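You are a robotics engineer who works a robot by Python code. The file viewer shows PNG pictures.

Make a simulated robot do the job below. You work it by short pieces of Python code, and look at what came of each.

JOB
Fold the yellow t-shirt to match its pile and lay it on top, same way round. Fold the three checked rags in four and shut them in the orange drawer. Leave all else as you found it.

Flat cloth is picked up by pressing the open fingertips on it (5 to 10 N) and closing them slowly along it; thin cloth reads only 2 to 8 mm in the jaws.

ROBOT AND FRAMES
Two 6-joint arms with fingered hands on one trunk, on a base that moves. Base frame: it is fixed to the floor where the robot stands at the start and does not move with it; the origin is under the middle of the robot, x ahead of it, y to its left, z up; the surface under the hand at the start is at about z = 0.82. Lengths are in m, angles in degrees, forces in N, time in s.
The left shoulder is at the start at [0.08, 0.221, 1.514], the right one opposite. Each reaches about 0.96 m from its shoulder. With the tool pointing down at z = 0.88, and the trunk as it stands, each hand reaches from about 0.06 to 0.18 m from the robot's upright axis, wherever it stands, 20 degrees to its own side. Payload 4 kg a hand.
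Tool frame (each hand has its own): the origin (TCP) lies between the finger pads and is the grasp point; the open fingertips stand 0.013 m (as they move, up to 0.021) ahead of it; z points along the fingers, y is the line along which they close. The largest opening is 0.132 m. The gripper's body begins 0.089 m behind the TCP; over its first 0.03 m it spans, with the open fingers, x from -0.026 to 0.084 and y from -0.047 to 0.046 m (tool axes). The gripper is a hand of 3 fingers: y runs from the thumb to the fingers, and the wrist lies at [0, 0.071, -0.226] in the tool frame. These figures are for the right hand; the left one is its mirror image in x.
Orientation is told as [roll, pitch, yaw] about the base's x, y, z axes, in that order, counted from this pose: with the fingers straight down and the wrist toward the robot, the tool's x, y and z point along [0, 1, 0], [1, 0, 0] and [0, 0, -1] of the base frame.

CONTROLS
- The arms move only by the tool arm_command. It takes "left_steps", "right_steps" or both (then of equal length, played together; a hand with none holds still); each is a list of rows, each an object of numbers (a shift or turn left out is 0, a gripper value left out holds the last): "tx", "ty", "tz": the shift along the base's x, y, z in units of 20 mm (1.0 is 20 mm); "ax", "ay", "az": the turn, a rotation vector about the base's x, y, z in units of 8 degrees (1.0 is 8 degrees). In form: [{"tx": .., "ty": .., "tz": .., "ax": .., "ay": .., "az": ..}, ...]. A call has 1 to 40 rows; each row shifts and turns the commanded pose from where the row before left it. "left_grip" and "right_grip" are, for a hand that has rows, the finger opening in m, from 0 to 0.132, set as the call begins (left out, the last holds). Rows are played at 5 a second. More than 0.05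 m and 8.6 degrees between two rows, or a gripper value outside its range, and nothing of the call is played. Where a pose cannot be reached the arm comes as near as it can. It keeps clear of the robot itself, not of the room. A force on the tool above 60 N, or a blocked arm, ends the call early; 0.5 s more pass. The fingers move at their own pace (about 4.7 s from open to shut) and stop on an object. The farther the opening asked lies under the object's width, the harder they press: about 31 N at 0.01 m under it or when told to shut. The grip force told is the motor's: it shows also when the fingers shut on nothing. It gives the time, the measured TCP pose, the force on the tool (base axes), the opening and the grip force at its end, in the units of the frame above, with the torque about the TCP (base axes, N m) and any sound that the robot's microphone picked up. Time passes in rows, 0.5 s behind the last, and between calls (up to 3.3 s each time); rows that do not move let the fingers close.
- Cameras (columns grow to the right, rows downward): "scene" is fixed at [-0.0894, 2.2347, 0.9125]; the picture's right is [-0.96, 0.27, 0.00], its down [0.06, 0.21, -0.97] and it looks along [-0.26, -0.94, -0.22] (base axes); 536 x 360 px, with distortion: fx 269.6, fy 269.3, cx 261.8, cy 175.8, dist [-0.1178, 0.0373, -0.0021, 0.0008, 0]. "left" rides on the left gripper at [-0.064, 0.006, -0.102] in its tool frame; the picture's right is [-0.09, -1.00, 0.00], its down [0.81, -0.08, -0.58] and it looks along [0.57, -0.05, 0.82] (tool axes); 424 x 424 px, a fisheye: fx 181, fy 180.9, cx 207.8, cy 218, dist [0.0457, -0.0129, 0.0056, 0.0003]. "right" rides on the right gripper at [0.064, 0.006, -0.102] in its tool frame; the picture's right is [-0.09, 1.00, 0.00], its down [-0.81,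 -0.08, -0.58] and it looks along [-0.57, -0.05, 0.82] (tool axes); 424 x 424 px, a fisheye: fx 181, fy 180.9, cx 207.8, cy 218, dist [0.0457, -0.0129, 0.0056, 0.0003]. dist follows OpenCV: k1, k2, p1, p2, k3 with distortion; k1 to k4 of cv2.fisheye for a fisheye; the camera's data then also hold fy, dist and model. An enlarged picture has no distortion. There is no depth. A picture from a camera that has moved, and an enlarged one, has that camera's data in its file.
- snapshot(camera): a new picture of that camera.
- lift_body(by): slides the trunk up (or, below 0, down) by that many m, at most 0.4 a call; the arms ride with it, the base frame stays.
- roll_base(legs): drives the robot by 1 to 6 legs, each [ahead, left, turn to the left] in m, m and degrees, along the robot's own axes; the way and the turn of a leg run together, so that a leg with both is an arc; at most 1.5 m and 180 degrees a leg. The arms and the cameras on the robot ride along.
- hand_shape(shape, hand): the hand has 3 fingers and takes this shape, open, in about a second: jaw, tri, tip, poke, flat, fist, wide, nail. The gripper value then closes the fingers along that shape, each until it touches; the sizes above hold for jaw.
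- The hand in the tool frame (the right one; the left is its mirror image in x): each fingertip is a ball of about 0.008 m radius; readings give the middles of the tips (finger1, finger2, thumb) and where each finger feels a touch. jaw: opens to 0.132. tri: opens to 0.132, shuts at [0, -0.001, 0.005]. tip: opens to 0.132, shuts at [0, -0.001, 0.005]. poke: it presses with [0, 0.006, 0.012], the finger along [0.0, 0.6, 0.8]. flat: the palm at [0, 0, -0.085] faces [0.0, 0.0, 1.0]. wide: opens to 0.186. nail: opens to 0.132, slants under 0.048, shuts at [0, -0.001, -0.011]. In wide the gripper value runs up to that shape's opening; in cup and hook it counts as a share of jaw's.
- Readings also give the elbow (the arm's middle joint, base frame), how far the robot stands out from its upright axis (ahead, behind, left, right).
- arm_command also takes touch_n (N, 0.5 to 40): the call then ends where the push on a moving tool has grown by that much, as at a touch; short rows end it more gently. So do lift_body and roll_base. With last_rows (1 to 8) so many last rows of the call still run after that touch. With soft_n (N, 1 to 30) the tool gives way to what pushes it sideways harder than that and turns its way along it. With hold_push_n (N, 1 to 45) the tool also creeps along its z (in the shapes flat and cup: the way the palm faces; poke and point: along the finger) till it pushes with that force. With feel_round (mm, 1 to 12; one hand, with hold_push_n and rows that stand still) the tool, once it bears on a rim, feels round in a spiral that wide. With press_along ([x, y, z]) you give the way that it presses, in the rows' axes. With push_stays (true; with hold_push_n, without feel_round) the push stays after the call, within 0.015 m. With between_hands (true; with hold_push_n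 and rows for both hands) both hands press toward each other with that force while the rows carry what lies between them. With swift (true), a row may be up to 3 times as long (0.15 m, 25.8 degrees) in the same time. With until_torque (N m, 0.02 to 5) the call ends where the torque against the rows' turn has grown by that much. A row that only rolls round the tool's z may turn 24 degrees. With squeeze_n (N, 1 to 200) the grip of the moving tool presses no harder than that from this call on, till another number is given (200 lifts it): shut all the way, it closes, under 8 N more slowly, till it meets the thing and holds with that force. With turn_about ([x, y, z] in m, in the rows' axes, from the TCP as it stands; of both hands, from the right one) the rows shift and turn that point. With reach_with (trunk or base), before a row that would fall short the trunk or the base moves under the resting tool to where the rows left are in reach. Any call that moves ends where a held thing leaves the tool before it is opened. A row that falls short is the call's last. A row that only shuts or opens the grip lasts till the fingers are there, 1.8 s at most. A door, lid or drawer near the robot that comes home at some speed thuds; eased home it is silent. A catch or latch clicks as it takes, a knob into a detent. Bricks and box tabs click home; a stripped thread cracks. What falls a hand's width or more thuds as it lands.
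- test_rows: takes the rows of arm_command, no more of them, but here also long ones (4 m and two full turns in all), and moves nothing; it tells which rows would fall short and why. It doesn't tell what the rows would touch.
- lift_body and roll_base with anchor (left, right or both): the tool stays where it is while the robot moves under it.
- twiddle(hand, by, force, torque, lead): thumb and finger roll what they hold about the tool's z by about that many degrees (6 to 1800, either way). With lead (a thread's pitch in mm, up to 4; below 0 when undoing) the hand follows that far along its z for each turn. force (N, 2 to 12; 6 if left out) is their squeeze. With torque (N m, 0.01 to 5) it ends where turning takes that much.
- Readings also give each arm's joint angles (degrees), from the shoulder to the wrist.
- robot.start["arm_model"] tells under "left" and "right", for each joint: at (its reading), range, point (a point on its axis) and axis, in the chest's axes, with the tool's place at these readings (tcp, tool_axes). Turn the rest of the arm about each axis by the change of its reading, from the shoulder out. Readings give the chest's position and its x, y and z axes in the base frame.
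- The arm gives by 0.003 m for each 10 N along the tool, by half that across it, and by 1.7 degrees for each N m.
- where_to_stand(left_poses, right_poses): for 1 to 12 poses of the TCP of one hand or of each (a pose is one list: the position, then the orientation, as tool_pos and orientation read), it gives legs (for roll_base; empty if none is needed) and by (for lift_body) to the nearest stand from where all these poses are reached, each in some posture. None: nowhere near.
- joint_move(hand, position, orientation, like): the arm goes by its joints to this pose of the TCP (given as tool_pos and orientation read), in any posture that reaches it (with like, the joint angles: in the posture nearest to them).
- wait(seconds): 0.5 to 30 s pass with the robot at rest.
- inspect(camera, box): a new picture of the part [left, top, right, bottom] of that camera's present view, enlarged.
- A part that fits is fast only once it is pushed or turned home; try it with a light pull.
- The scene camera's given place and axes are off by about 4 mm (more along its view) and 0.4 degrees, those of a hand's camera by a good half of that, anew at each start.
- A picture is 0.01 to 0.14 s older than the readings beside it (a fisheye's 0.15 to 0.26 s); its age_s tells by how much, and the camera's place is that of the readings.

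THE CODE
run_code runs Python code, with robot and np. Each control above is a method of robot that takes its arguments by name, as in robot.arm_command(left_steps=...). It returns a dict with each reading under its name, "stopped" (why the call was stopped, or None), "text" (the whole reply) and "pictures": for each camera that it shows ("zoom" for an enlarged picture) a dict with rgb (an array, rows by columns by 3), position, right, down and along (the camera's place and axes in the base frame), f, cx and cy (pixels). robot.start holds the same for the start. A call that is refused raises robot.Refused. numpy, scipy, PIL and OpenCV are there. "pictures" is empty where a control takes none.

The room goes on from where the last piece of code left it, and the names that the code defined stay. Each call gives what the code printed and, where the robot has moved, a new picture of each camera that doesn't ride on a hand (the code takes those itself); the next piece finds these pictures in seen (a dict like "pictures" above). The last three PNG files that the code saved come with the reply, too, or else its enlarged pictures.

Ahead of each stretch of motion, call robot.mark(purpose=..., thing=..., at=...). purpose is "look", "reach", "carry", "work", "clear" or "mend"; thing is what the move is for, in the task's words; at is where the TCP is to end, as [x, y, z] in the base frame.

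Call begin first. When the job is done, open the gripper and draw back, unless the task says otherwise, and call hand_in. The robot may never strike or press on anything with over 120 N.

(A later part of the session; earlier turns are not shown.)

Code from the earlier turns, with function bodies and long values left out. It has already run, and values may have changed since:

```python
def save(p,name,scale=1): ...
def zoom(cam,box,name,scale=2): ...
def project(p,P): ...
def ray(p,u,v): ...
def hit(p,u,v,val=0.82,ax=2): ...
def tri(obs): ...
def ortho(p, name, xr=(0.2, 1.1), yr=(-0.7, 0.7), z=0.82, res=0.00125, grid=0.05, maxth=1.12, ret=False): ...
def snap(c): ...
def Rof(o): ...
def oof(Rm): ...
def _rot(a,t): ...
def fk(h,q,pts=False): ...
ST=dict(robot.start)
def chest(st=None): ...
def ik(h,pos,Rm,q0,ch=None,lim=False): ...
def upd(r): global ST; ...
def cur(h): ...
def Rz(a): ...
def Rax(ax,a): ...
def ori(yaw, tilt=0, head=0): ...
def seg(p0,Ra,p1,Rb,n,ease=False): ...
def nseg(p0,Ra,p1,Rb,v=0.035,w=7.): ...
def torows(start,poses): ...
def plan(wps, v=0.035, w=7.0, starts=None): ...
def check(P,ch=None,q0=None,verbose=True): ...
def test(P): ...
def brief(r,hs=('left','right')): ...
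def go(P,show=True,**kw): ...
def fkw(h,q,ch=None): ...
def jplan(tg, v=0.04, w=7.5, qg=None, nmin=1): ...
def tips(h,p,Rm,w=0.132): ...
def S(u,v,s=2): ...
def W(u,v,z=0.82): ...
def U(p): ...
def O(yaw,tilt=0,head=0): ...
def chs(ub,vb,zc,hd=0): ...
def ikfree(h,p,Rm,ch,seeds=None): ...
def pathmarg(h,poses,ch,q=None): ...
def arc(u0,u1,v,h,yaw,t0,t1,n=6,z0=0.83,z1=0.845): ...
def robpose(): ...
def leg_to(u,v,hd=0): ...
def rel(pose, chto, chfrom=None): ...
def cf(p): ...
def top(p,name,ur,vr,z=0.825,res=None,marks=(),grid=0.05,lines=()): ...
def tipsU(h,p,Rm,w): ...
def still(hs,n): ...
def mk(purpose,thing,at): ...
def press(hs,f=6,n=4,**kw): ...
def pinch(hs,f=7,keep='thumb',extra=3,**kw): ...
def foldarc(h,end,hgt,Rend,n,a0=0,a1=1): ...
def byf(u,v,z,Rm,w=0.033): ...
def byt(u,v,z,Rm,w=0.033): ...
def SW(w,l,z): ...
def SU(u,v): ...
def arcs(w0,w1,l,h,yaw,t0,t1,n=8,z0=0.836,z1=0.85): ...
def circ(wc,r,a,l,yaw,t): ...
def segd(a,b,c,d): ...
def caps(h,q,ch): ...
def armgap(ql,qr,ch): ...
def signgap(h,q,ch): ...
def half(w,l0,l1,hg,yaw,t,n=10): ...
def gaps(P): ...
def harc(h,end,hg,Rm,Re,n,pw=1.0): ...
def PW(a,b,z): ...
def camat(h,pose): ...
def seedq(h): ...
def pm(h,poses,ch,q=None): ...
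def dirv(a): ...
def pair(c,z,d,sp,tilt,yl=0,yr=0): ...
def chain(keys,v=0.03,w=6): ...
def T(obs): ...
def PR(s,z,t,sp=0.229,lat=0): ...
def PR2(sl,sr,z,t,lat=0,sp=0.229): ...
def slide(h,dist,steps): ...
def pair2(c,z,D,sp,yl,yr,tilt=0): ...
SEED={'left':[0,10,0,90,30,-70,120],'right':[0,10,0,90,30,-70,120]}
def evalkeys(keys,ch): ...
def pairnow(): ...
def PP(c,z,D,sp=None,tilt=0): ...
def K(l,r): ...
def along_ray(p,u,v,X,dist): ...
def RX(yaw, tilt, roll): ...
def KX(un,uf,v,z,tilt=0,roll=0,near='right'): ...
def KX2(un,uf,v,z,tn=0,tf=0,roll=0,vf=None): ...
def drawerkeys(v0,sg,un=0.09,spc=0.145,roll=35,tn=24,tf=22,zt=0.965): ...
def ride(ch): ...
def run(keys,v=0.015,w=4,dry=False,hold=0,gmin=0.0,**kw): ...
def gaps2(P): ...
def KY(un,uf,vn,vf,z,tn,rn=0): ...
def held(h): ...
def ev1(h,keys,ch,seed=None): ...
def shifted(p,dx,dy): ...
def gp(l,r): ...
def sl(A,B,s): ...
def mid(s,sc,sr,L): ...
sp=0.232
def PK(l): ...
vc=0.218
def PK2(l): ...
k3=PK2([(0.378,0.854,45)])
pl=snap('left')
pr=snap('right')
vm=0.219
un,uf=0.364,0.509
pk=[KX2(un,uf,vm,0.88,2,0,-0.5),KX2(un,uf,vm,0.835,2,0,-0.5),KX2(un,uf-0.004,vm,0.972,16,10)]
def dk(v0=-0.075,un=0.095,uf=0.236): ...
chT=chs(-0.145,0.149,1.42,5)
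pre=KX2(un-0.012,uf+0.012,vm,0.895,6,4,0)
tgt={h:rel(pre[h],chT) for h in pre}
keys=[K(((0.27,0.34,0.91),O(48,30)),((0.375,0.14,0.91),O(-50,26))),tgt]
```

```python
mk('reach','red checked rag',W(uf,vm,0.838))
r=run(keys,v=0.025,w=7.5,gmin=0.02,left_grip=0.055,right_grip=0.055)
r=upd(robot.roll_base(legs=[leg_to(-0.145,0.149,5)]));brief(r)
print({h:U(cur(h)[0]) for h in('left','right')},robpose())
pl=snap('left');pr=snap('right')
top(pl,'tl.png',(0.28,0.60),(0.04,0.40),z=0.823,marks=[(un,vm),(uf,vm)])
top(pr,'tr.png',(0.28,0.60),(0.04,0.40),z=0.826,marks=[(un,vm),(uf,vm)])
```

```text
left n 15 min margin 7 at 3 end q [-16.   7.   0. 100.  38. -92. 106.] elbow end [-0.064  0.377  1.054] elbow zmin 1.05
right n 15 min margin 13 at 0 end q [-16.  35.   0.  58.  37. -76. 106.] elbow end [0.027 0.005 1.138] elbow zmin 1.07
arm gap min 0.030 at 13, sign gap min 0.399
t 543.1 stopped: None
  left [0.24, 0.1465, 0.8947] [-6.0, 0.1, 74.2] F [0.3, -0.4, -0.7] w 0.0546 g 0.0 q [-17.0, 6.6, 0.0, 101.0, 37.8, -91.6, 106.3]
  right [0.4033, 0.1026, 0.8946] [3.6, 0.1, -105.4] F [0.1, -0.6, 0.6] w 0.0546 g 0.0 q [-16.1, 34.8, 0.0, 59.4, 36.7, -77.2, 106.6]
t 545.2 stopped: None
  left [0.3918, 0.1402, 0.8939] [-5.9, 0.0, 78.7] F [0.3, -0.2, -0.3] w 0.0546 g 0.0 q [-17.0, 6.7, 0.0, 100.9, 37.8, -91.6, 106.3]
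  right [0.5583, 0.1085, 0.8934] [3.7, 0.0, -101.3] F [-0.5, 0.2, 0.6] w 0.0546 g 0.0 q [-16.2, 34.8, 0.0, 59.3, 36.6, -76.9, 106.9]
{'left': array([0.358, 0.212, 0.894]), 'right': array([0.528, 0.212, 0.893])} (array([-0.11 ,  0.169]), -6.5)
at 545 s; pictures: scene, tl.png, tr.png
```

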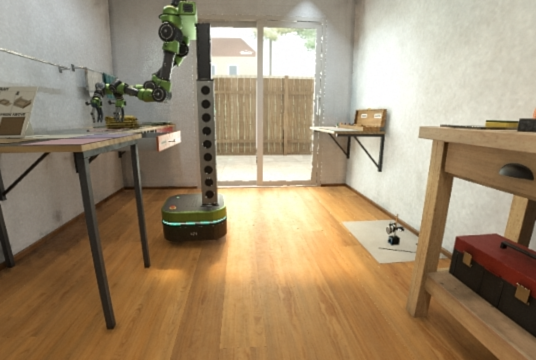

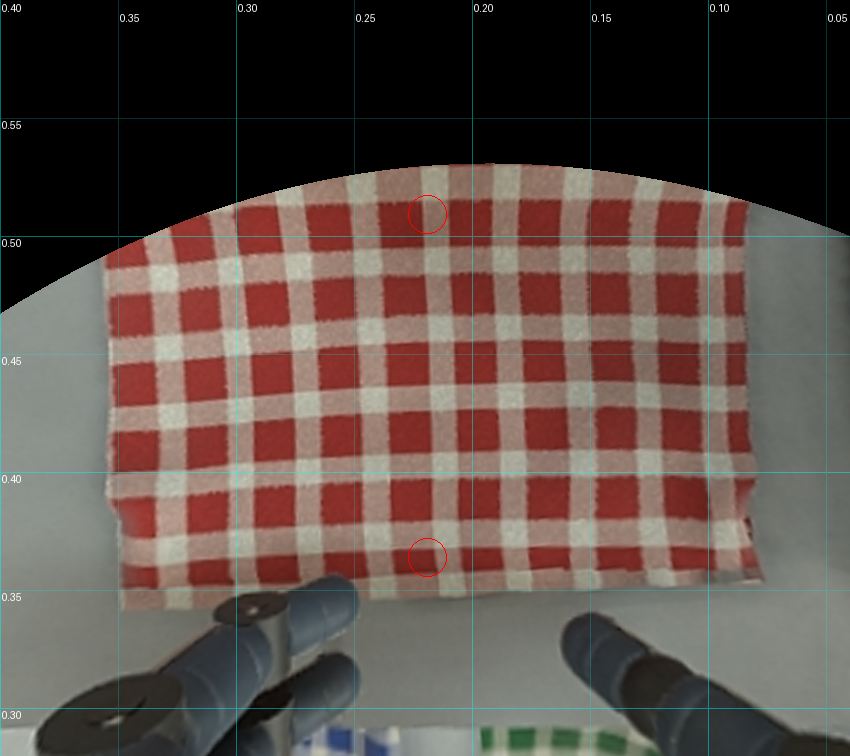

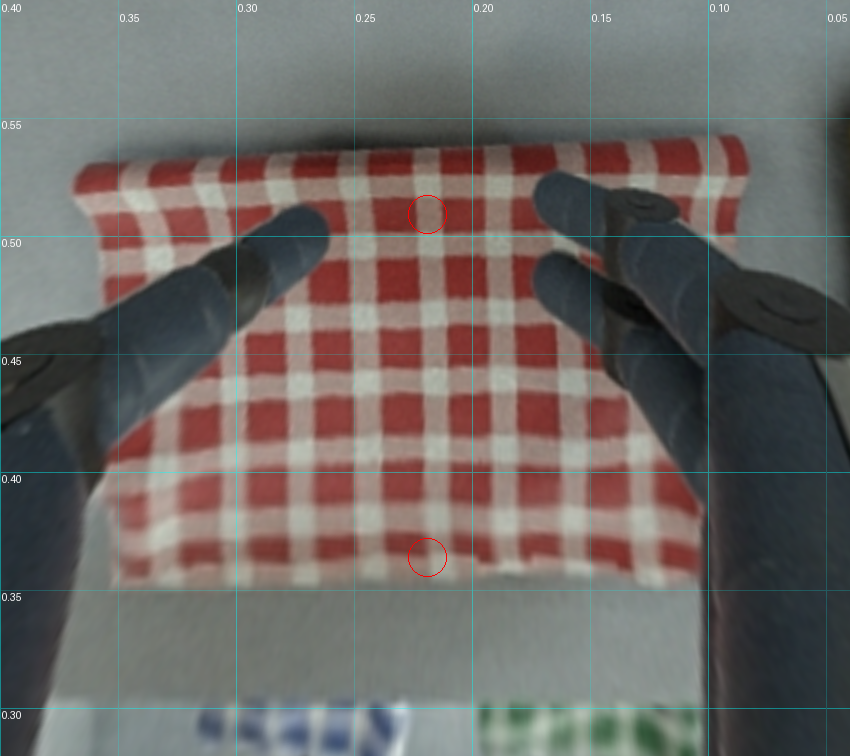

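```python
un,uf,vn,vf=0.369,0.514,0.2155,0.220
mk('reach','red checked rag',W(uf,vf,0.835))
r=run([KX2(un-0.002,uf+0.002,vn,0.86,3,1,-0.3,vf),KX2(un,uf,vn,0.838,2,0,-0.5,vf)],v=0.012,w=4,gmin=0.0)
if r and not r['stopped']:
    press(['left','right'],8,4)
    for h in('left','right'):
        p,Rm=cur(h);print(h,[U(p+Rm@np.array(t)) for t in ST[h+'_fingertips']])
    pl=snap('left');pr=snap('right');save(pl,'l.png',2);save(pr,'r.png',2)
```

```text
left n 6 min margin 23 at 0 end q [-16.  10.   0.  87.  38. -87. 102.] elbow end [0.089 0.339 1.058] elbow zmin 1.05
right n 6 min margin 39 at 0 end q [-17.  39.   0.  43.  40. -70. 101.] elbow end [ 0.206 -0.014  1.151] elbow zmin 1.14
arm gap min 0.006 at 5, sign gap min 0.368
t 546.8 stopped: None
  left [0.4022, 0.1422, 0.8388] [-2.2, -0.7, 79.1] F [0.5, -0.7, -0.4] w 0.0546 g 0.0 q [-16.2, 9.5, 0.0, 88.4, 38.0, -87.2, 102.3]
  right [0.5451, 0.1184, 0.839] [0.2, 0.5, -100.8] F [-0.1, -0.3, 0.9] w 0.0546 g 0.0 q [-16.6, 37.1, 0.0, 46.0, 39.7, -70.7, 101.7]
t 548.2 stopped: None
  left [0.402, 0.1418, 0.8356] [-2.3, -0.7, 79.1] F [0.2, 0.0, 9.6] w 0.0551 g 0.0 q [-16.1, 9.7, 0.0, 87.4, 38.0, -86.6, 101.8]
  right [0.5454, 0.119, 0.8353] [0.4, 0.1, -101.0] F [-2.1, -1.1, 8.8] w 0.0549 g 0.1 q [-16.8, 38.1, 0.0, 43.5, 39.7, -69.4, 101.1]
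  | left_mean force: [0.53, -0.23, 6.43]
  | right_mean force: [-1.4, -0.71, 4.98]
left [array([0.38 , 0.25 , 0.832]), array([0.356, 0.25 , 0.831]), array([0.367, 0.179, 0.831])]
right [array([0.525, 0.185, 0.83 ]), array([0.5  , 0.184, 0.831]), array([0.513, 0.257, 0.832])]
at 548 s; pictures: scene, l.png, r.png
```

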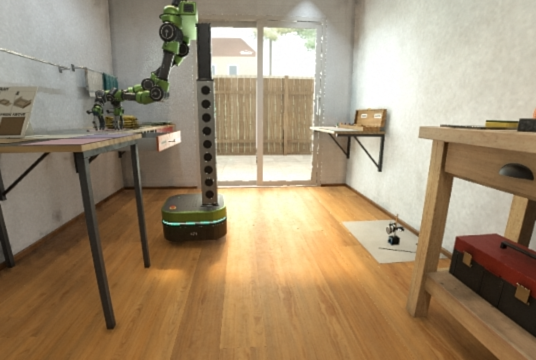

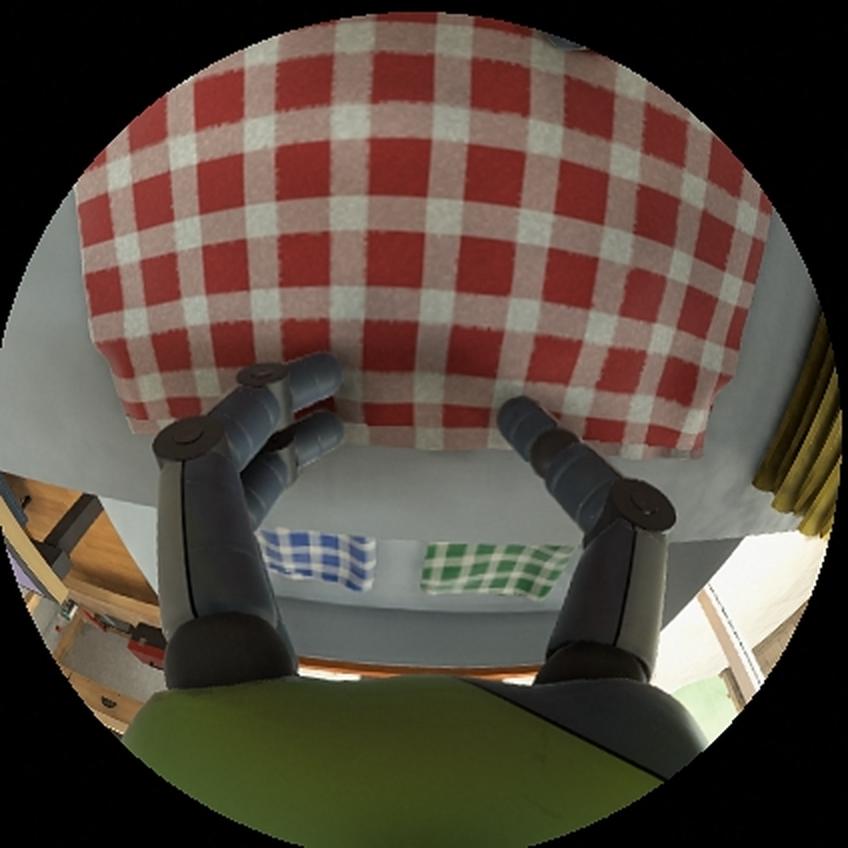

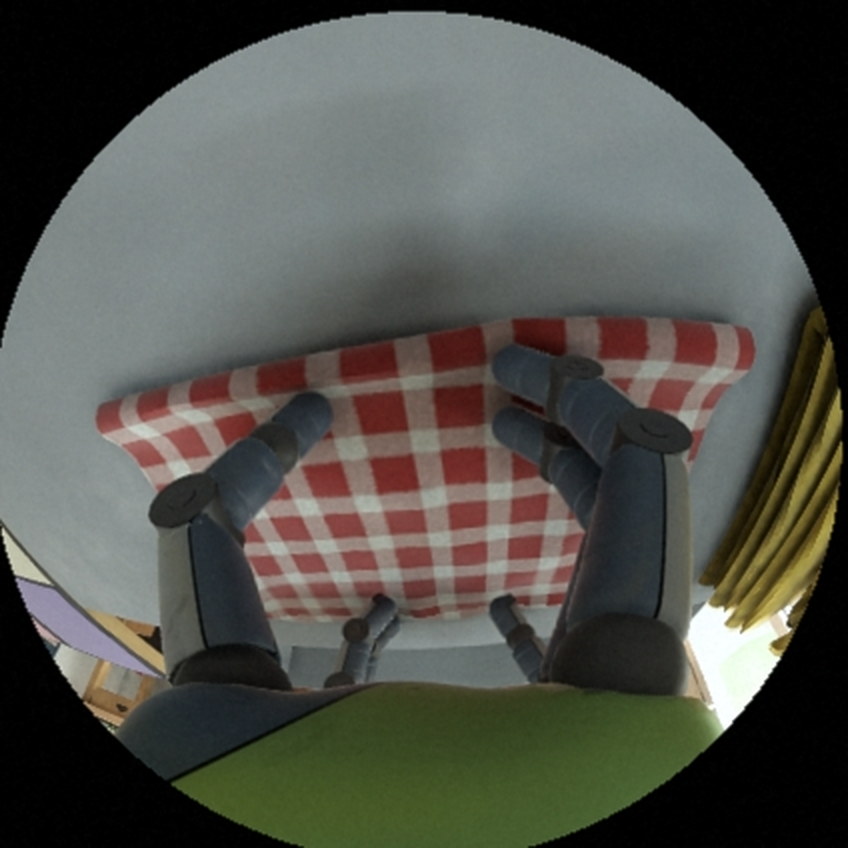

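```python
mk('work','red checked rag',cur('right')[0])
r=pinch(['left','right'],8,keep='none',extra=4)
print(held('left'),held('right'))
pl=snap('left');pr=snap('right');save(pl,'l.png',2);save(pr,'r.png',2)
zs=zoom('scene',[84,112,138,138],'s.png')
```

```text
t 554.5 stopped: None
  left [0.4032, 0.1416, 0.8358] [-2.5, -0.6, 79.2] F [2.5, -0.2, 7.4] w 0.0019 g 31.3 q [-16.1, 9.7, 0.0, 87.5, 38.0, -86.4, 101.7]
  right [0.5456, 0.1189, 0.8347] [0.4, 0.5, -100.8] F [-3.4, -0.2, 8.3] w 0.0026 g 30.8 q [-16.6, 37.9, 0.0, 43.6, 40.1, -69.4, 100.6]
  | left_mean force: [2.39, -0.36, 7.92]
  | right_mean force: [-2.6, -0.25, 7.83]
[0.021 0.023] [0.019 0.018]
at 555 s; pictures: scene, l.png, r.png, s.png
```

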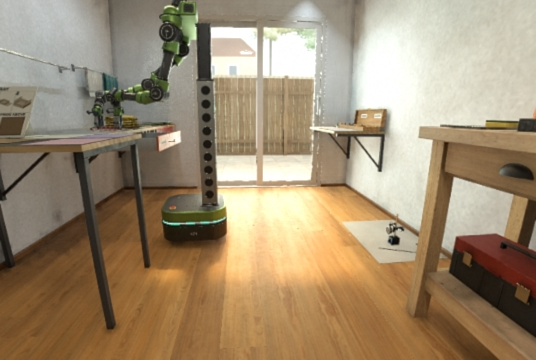

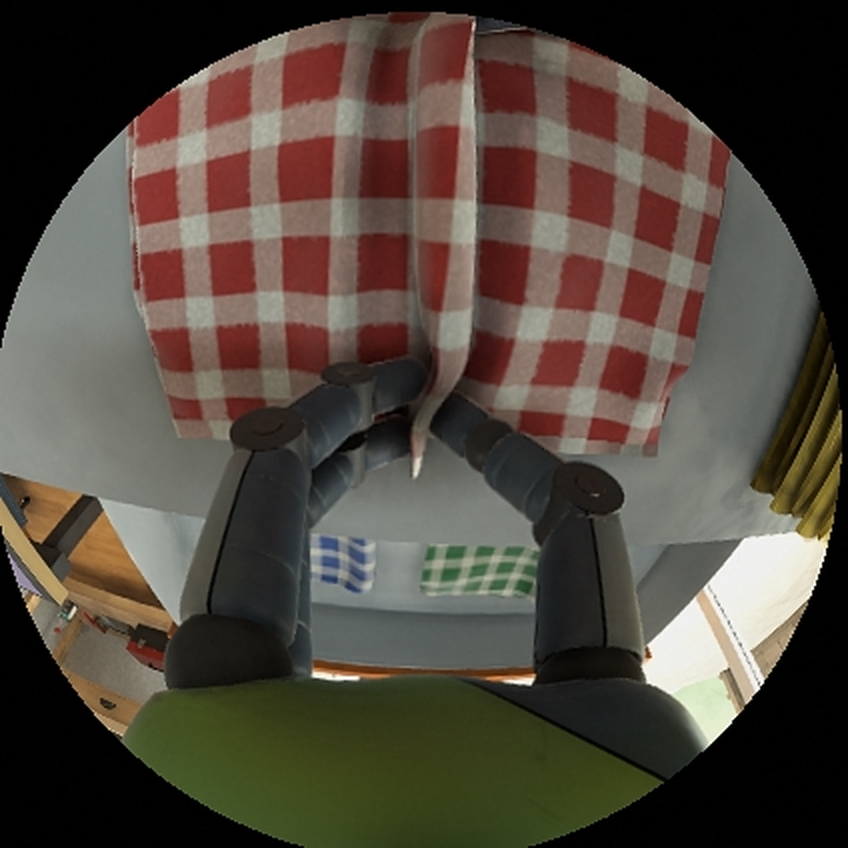

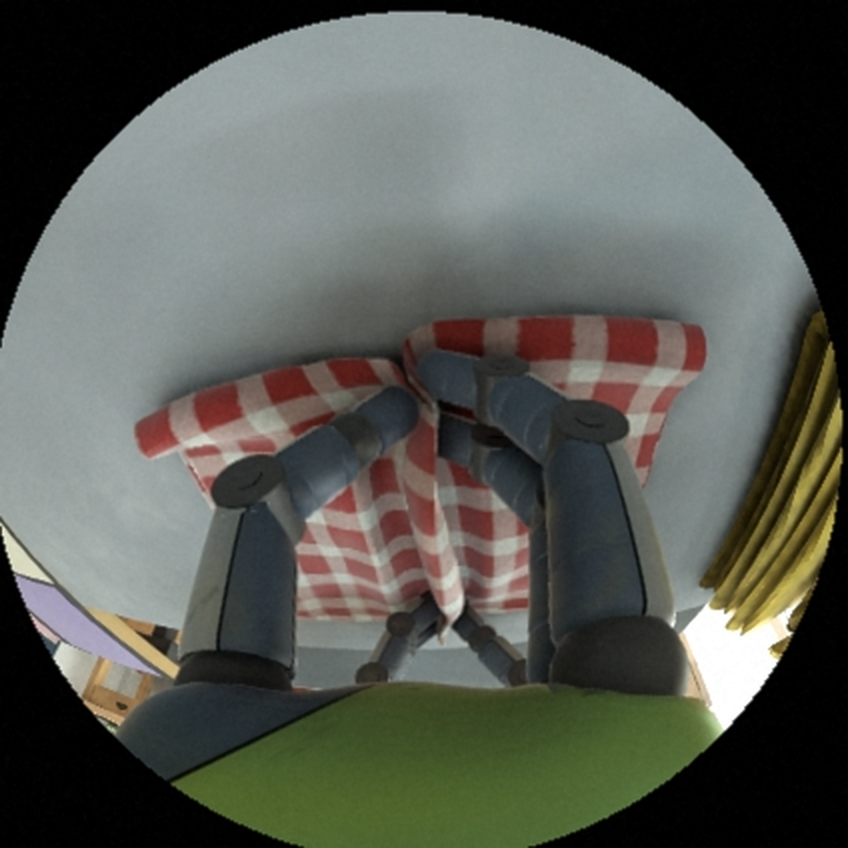

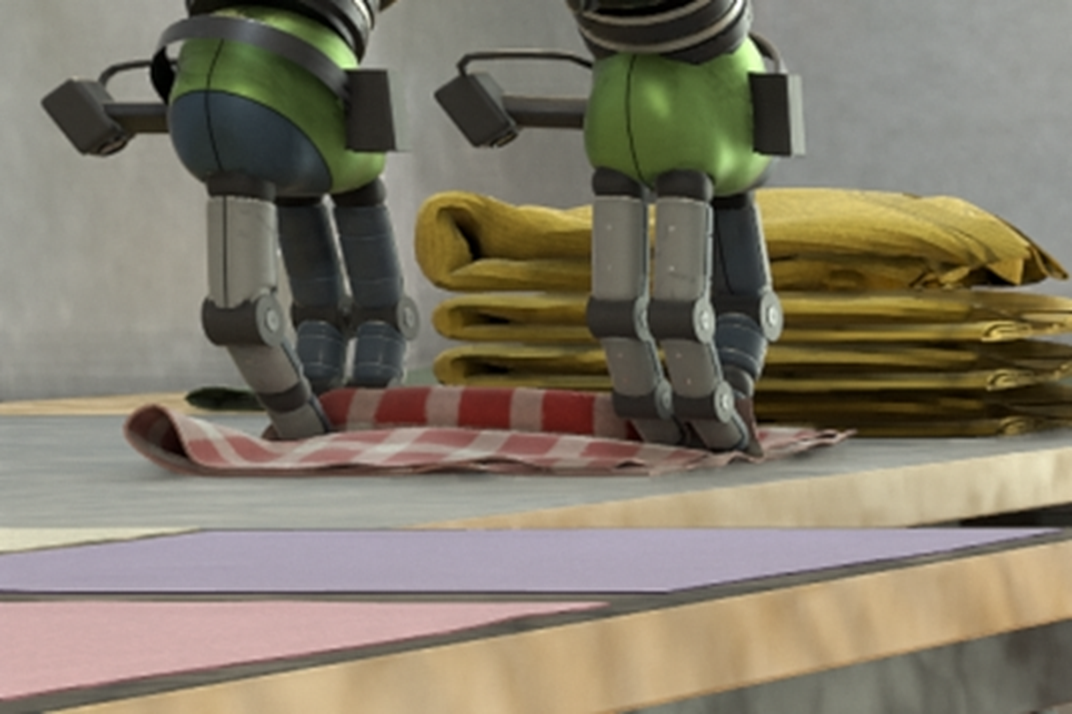

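```python
mk('carry','red checked rag',W(uf-0.02,0.219,0.972))
keys=[KX2(un,uf-0.001,vn,0.855,3,1,0,vf),KX2(un,uf-0.003,0.216,0.92,10,6,0,0.219),KX2(un-0.012,uf-0.016,0.217,0.972,16,10,0,0.218)]
r=run(keys,v=0.012,w=4,hold=1,gmin=0.0)
print(held('left'),held('right'))
pl=snap('left');pr=snap('right');save(pl,'l.png',2);save(pr,'r.png',2)
zs=zoom('scene',[84,98,144,138],'s.png')
```

```text
left n 14 min margin 20 at 12 end q [-17.   5.   0. 115.  36. -94. 108.] elbow end [0.054 0.351 1.051] elbow zmin 1.05
right n 14 min margin 30 at 12 end q [-19.  29.   0.  81.  33. -85. 114.] elbow end [ 0.152 -0.015  1.111] elbow zmin 1.11
arm gap min 0.005 at 1, sign gap min 0.367
t 557.7 stopped: None
  left [0.3905, 0.146, 0.9677] [-15.5, 0.2, 78.9] F [0.8, -0.4, -0.9] w 0.002 g 30.7 q [-17.3, 4.0, 0.0, 115.7, 36.0, -94.0, 107.7]
  right [0.5286, 0.1199, 0.9682] [9.4, 0.0, -100.8] F [-0.5, 0.2, 0.0] w 0.0026 g 31.2 q [-18.7, 28.0, 0.0, 82.6, 32.8, -85.3, 114.6]
[0.021 0.02 ] [0.018 0.018]
at 558 s; pictures: scene, l.png, r.png, s.png
```

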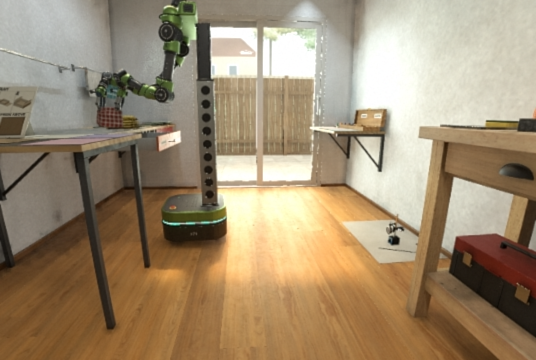

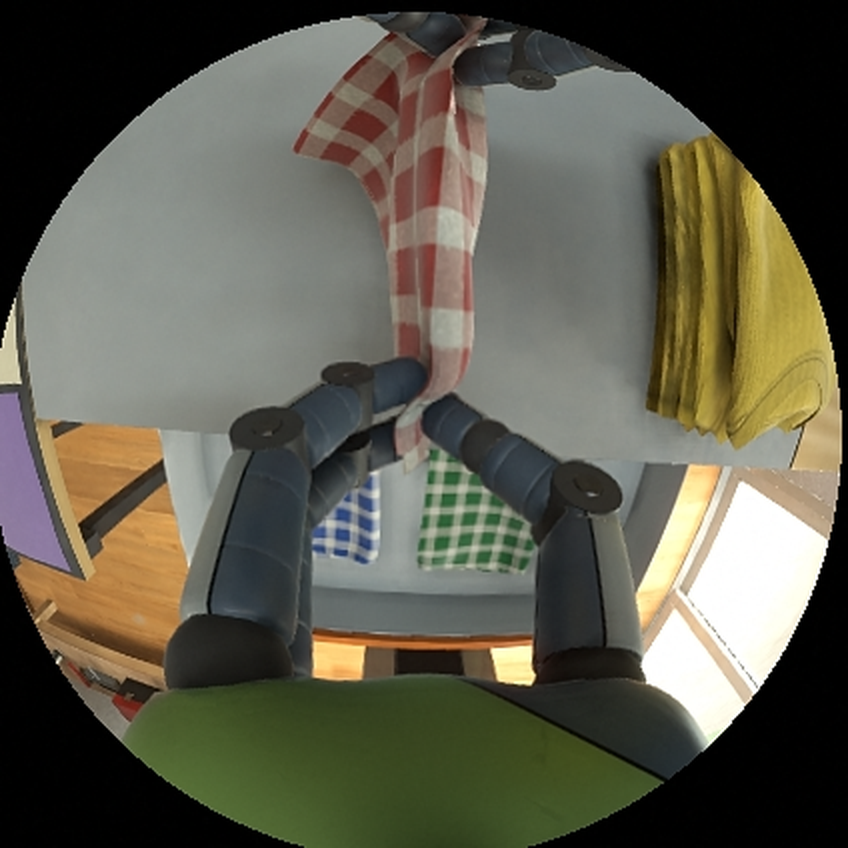

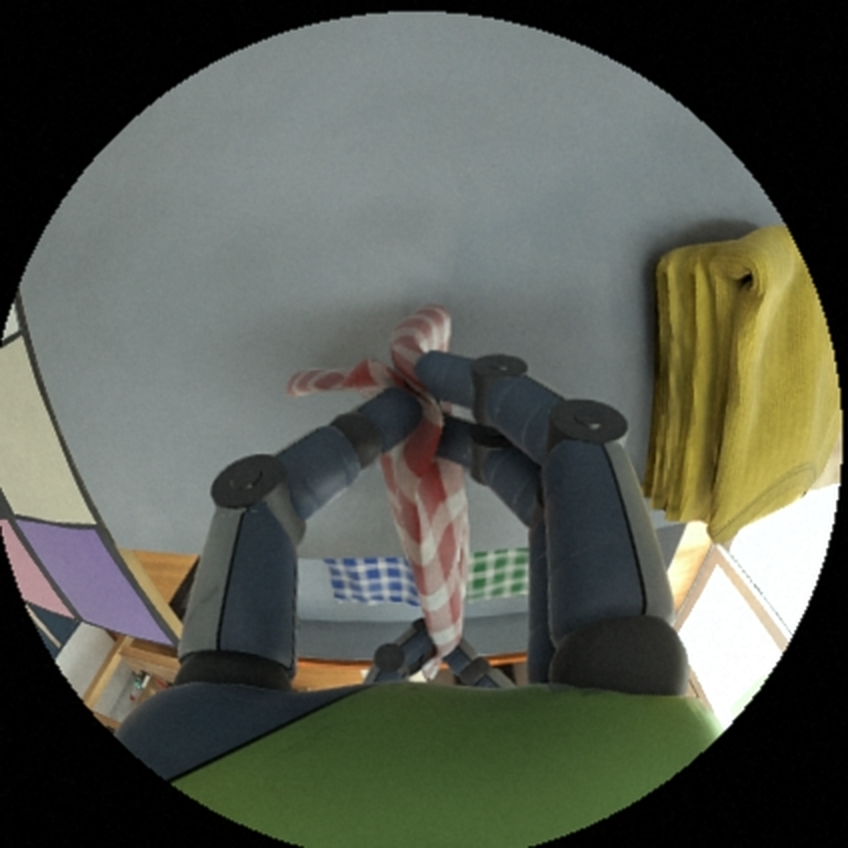

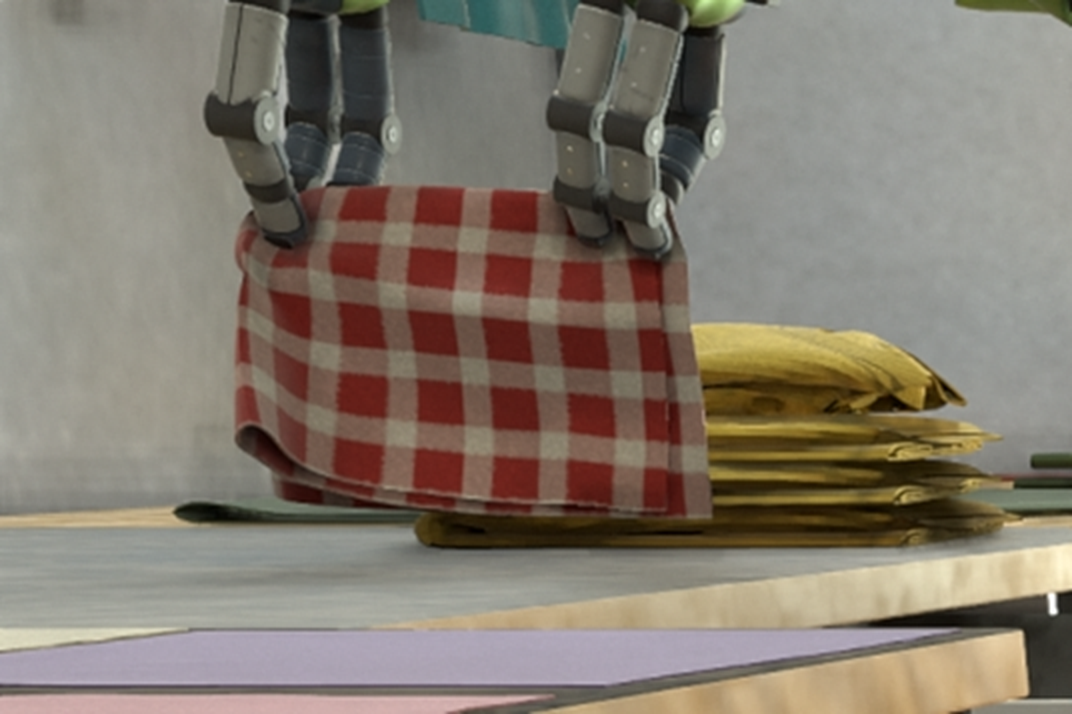

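```python
def dk2(un=0.095,uf=0.236,v0=0.045):
    return [KX2(un,uf,v0+0.03,0.96,24,22,-5),KX2(un,uf,v0+0.005,0.88,24,22,-15),KX2(un,uf,v0-0.012,0.83,24,22,-20),KX2(un,uf,v0-0.04,0.805,24,22,-20),KX2(un,uf,v0-0.065,0.785,24,22,-16),KX2(un,uf,v0-0.082,0.765,24,22,-10),KX2(un,uf,v0-0.082,0.88,24,22,0)]
for ub in(-0.40,-0.34,-0.28,-0.22):
  for hd in (-5,4.4,12):
    print(ub,hd,[(vb,evalkeys(dk2(),chs(ub,vb,1.42,hd))[0],float(evalkeys(dk2(),chs(ub,vb,1.42,hd))[1])) for vb in(-0.10,-0.05,0.0,0.05)])
top(pl,'tl.png',(0.0,0.32),(-0.15,0.30),z=0.71)
```

```text
-0.4 -5 [(-0.1, [23, 37], 0.013), (-0.05, [24, 44], 0.013), (0.0, [26, 44], 0.013), (0.05, [29, 40], 0.013)]
-0.4 4.4 [(-0.1, [24, 49], 0.013), (-0.05, [28, 45], 0.013), (0.0, [31, 42], 0.013), (0.05, [34, 38], 0.013)]
-0.4 12 [(-0.1, [25, 48], 0.013), (-0.05, [28, 44], 0.013), (0.0, [31, 40], 0.013), (0.05, [34, 36], 0.013)]
-0.34 -5 [(-0.1, [16, 50], 0.013), (-0.05, [16, 46], 0.013), (0.0, [18, 42], 0.013), (0.05, [21, 38], 0.013)]
-0.34 4.4 [(-0.1, [20, 48], 0.013), (-0.05, [21, 44], 0.013), (0.0, [23, 41], 0.013), (0.05, [27, 36], 0.013)]
-0.34 12 [(-0.1, [25, 47], 0.013), (-0.05, [26, 43], 0.013), (0.0, [28, 39], 0.013), (0.05, [31, 35], 0.013)]
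-0.28 -5 [(-0.1, [9, 49], 0.013), (-0.05, [10, 45], 0.013), (0.0, [12, 42], 0.013), (0.05, [15, 37], 0.013)]
-0.28 4.4 [(-0.1, [13, 46], 0.013), (-0.05, [14, 42], 0.013), (0.0, [16, 38], 0.013), (0.05, [20, 34], 0.013)]
-0.28 12 [(-0.1, [16, 40], 0.013), (-0.05, [18, 37], 0.013), (0.0, [20, 33], 0.013), (0.05, [23, 29], 0.013)]
-0.22 -5 [(-0.1, [3, 43], 0.013), (-0.05, [4, 39], 0.013), (0.0, [7, 35], 0.013), (0.05, [10, 32], 0.013)]
-0.22 4.4 [(-0.1, [6, 38], 0.013), (-0.05, [8, 33], 0.013), (0.0, [10, 30], 0.013), (0.05, [14, 26], 0.013)]
-0.22 12 [(-0.1, [9, 33], 0.013), (-0.05, [11, 29], 0.013), (0.0, [13, 25], 0.013), (0.05, [17, 22], 0.013)]
at 558 s; pictures: tl.png
```

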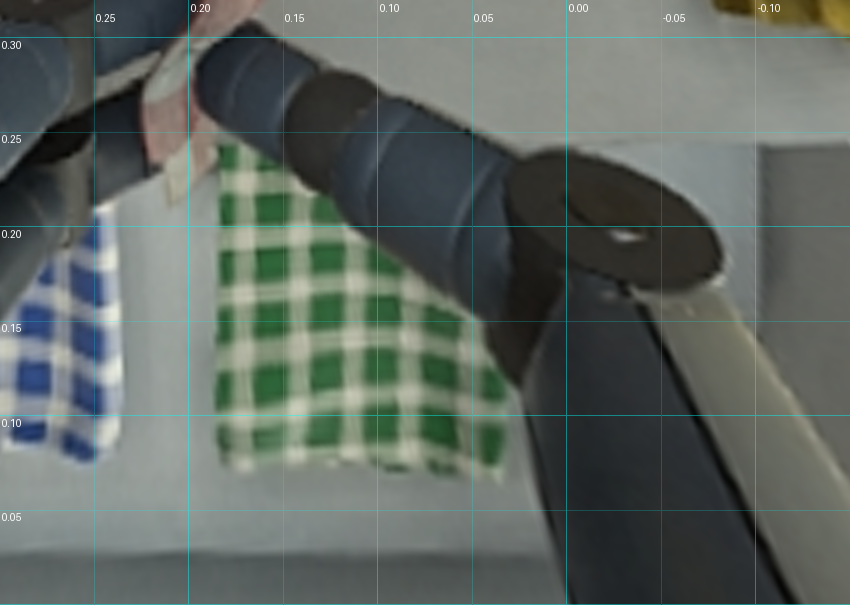

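```python
mk('carry','red checked rag',W(0.236,-0.035,0.765))
r=upd(robot.roll_base(legs=[leg_to(-0.375,0.03,4.4)]));brief(r)
print({h:U(cur(h)[0]) for h in('left','right')},robpose(),held('left'),held('right'))
pl=snap('left');pr=snap('right');save(pl,'l.png',2)
top(pl,'tl.png',(0.0,0.34),(-0.17,0.26),z=0.708)
top(pr,'tr.png',(0.0,0.34),(-0.17,0.26),z=0.708)
```

```text
t 560.9 stopped: None
  left [0.1404, 0.0759, 0.9676] [-15.5, 0.3, 78.9] F [0.6, -0.6, 0.4] w 0.002 g 31.0 q [-17.2, 4.1, 0.0, 115.7, 36.0, -94.0, 107.7]
  right [0.2785, 0.0494, 0.9678] [9.4, 0.0, -100.8] F [-0.6, -0.4, 0.7] w 0.0026 g 31.0 q [-18.7, 28.1, 0.0, 82.5, 32.8, -85.3, 114.6]
{'left': array([0.124, 0.101, 0.968]), 'right': array([0.264, 0.101, 0.968])} (array([-0.365,  0.1  ]), -6.2) [0.021 0.02 ] [0.018 0.018]
at 561 s; pictures: scene, l.png, tl.png, tr.png
```

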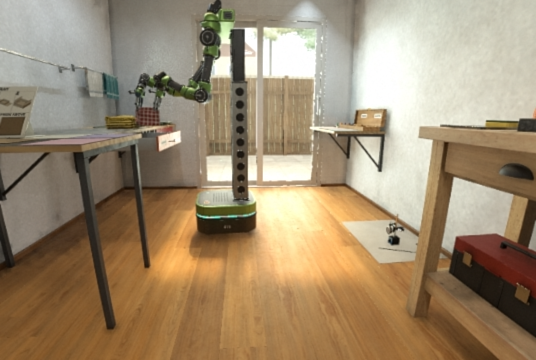

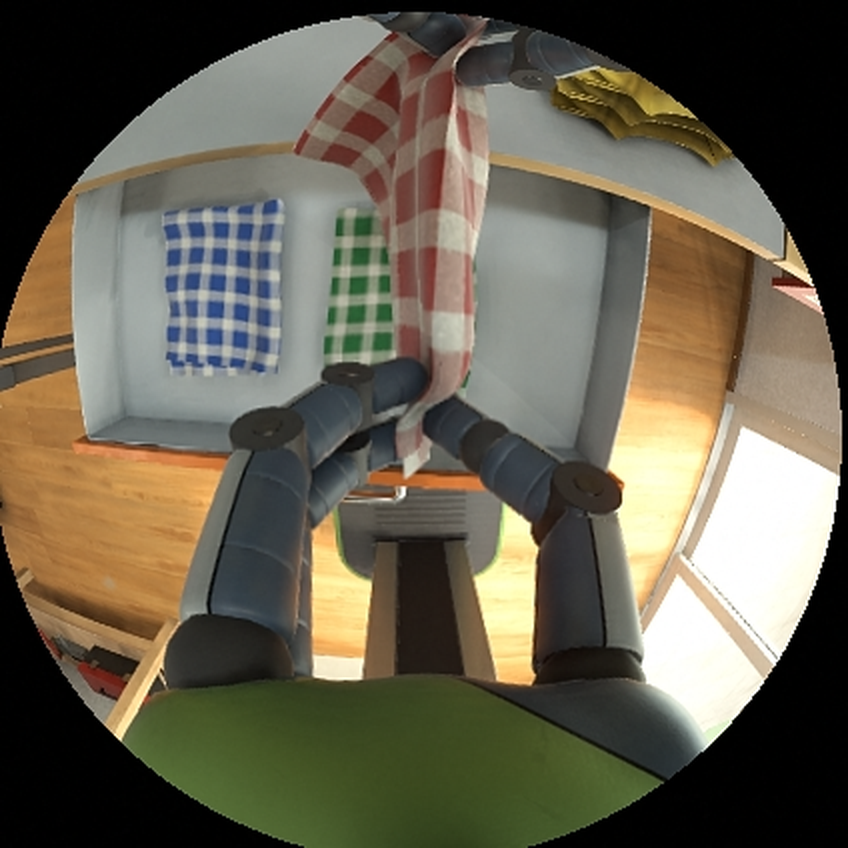

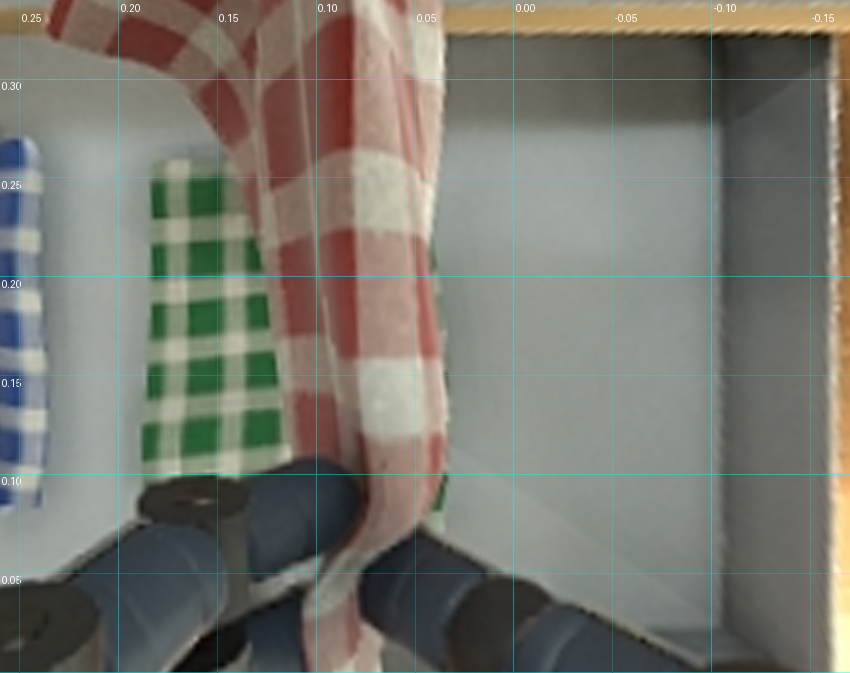

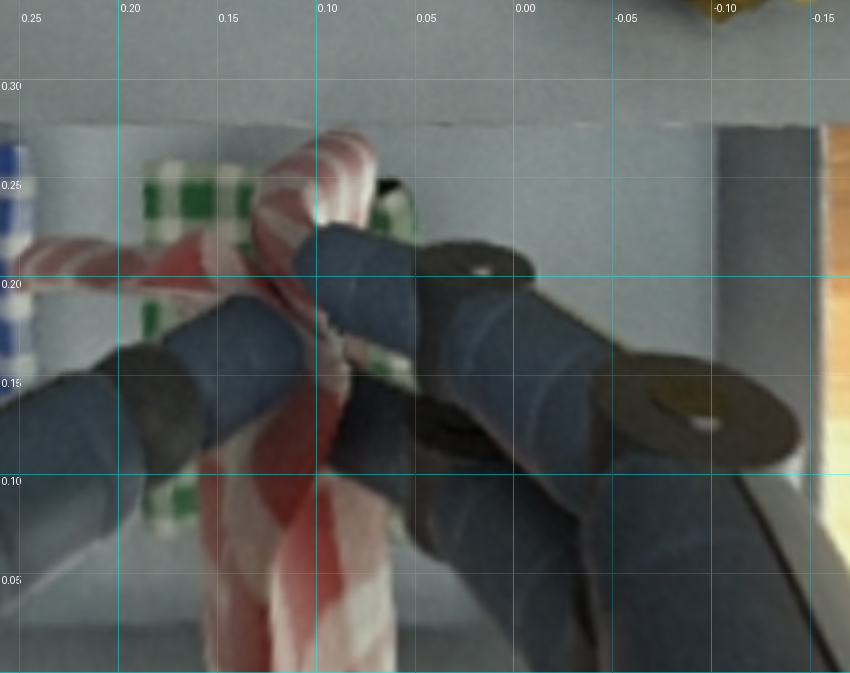

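```python
un,uf=0.097,0.237
def dk3(tn,tf): return [KX2(un+0.003,uf+0.003,0.075,0.935,(16+tn)/2,(10+tf)/2,-6),KX2(un,uf,0.056,0.87,tn,tf,-16),KX2(un,uf,0.04,0.834,tn,tf,-20),KX2(un,uf,0.01,0.812,tn,tf,-20),KX2(un,uf,-0.018,0.789,tn,tf,-17),KX2(un,uf,-0.034,0.768,tn,tf,-12)]
print(evalkeys(dk3(16,10),chest())[:2],evalkeys(dk3(18,14),chest())[:2])
r=run(dk3(18,14),v=0.012,w=4,hold=1,gmin=0.0)
print(held('left'),held('right'))
pl=snap('left');pr=snap('right');save(pl,'l.png',2);save(pr,'r.png',2)
top(pl,'tl.png',(0.0,0.34),(-0.17,0.26),z=0.712)
```

```text
([28, 36], np.float64(0.015)) ([29, 38], np.float64(0.014))
left n 27 min margin 22 at 0 end q [-42.   8.   0.  78.  16. -57. 114.] elbow end [-0.198  0.24   1.055] elbow zmin 1.05
right n 27 min margin 31 at 0 end q [ -0.  14.   0.  65.  55. -69.  75.] elbow end [-0.177 -0.146  1.067] elbow zmin 1.06
arm gap min 0.014 at 25, sign gap min 0.623
t 566.9 stopped: None
  left [0.088, -0.0522, 0.7684] [-17.9, -12.3, 79.1] F [1.3, -0.2, 0.0] w 0.0019 g 31.1 q [-43.0, 7.9, 0.0, 78.3, 15.3, -57.7, 115.2]
  right [0.2258, -0.0791, 0.7686] [13.8, 12.0, -100.8] F [-0.8, -0.2, 1.5] w 0.0026 g 30.6 q [0.2, 13.9, 0.0, 66.2, 54.7, -70.0, 75.3]
[0.02  0.018] [0.017 0.017]
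at 567 s; pictures: scene, l.png, r.png, tl.png
```

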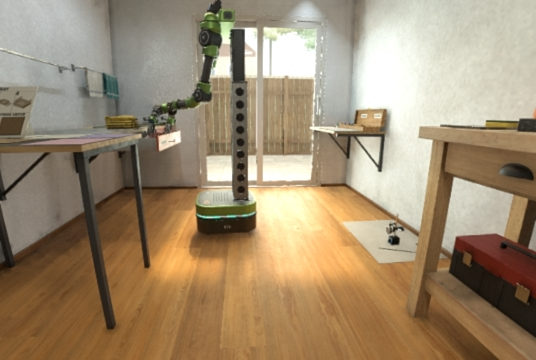

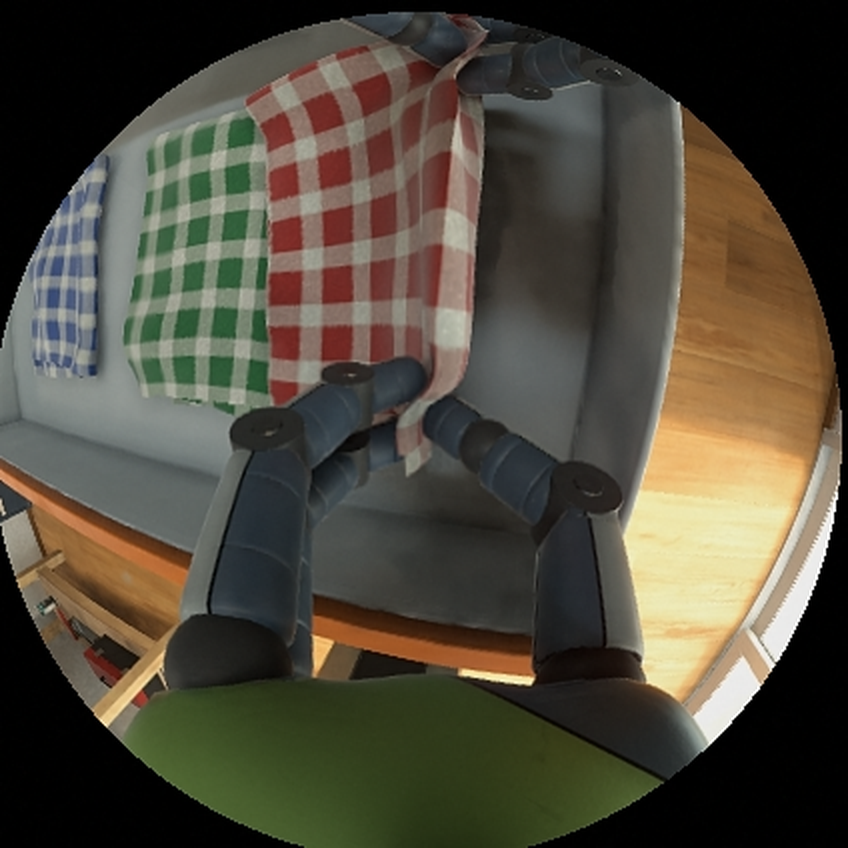

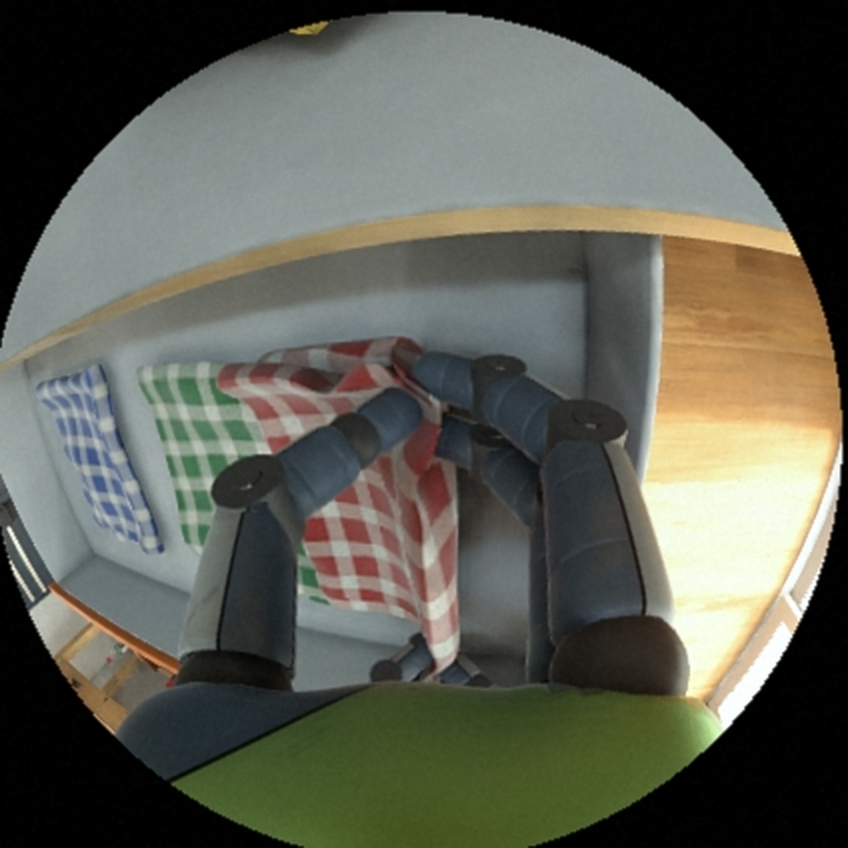

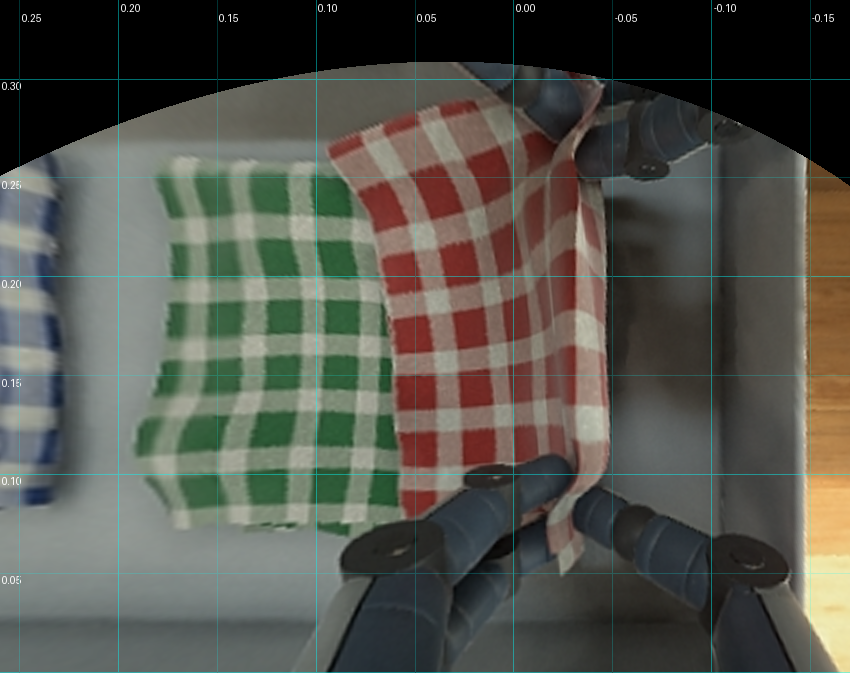

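```python
r=run([KX2(un,uf,-0.041,0.768,18,14,-10)],v=0.008,w=3,gmin=0.0)
mk('clear','red checked rag',W(0.225,-0.04,0.89))
r=upd(robot.arm_command(**still(['left','right'],5),left_grip=0.023,right_grip=0.023));brief(r)
if not r['stopped']:
    r=run([KX2(un,uf,-0.046,0.785,18,14,-10),KX2(un-0.002,uf-0.002,-0.056,0.82,18,14,-8),KX2(un-0.02,uf-0.008,-0.04,0.89,19,15,0)],v=0.012,w=4,hold=1,gmin=0.0)
pl=snap('left');pr=snap('right');save(pl,'l.png',2)
top(pl,'tl.png',(0.0,0.34),(-0.17,0.26),z=0.714)
top(pr,'tr.png',(0.0,0.34),(-0.17,0.26),z=0.714)
```

```text
left n 1 min margin 58 at 0 end q [-42.   8.   0.  78.  18. -56. 113.] elbow end [-0.199  0.239  1.055] elbow zmin 1.06
right n 1 min margin 45 at 0 end q [ -0.  14.   0.  66.  52. -69.  76.] elbow end [-0.178 -0.146  1.067] elbow zmin 1.07
arm gap min 0.014 at 0, sign gap min 0.798
t 571.8 stopped: None
  left [0.0876, -0.0585, 0.7678] [-18.3, -9.9, 79.2] F [1.3, -0.1, -0.1] w 0.0019 g 30.4 q [-42.8, 7.6, 0.0, 78.3, 17.6, -55.8, 114.1]
  right [0.2249, -0.0845, 0.7674] [14.3, 9.9, -101.0] F [-0.9, 0.0, 1.6] w 0.0026 g 31.2 q [-0.1, 13.4, 0.0, 67.2, 52.4, -69.3, 76.2]
t 574.1 stopped: None
  left [0.0875, -0.0586, 0.7683] [-18.3, -9.9, 79.2] F [0.7, -0.2, 0.0] w 0.0228 g 0.1 q [-42.8, 7.6, 0.0, 78.4, 17.6, -55.9, 114.0]
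  right [0.2247, -0.0846, 0.7675] [14.3, 10.0, -101.1] F [-0.4, 0.0, 1.5] w 0.0228 g 0.0 q [-0.1, 13.4, 0.0, 67.3, 52.4, -69.3, 76.2]
  | left_mean force: [0.64, 0.01, -0.17]
  | right_mean force: [-0.41, 0.05, 1.46]
left n 14 min margin 42 at 12 end q [-40.   1.   0. 104.  24. -69. 117.] elbow end [-0.227  0.273  1.047] elbow zmin 1.05
right n 14 min margin 31 at 12 end q [ -5.  12.   0.  93.  37. -83.  97.] elbow end [-0.194 -0.135  1.061] elbow zmin 1.06
arm gap min 0.014 at 1, sign gap min 0.764
t 577.2 stopped: None
  left [0.0675, -0.0529, 0.8893] [-18.7, 0.1, 79.0] F [0.4, 0.0, 0.3] w 0.0228 g 0.0 q [-40.1, 1.1, 0.0, 104.8, 24.2, -69.3, 117.3]
  right [0.2173, -0.0824, 0.8903] [15.1, -0.2, -100.8] F [-0.1, -0.1, 0.2] w 0.0228 g 0.0 q [-5.0, 11.0, 0.0, 93.5, 37.0, -83.7, 96.9]
at 577 s; pictures: scene, l.png, tl.png, tr.png
```

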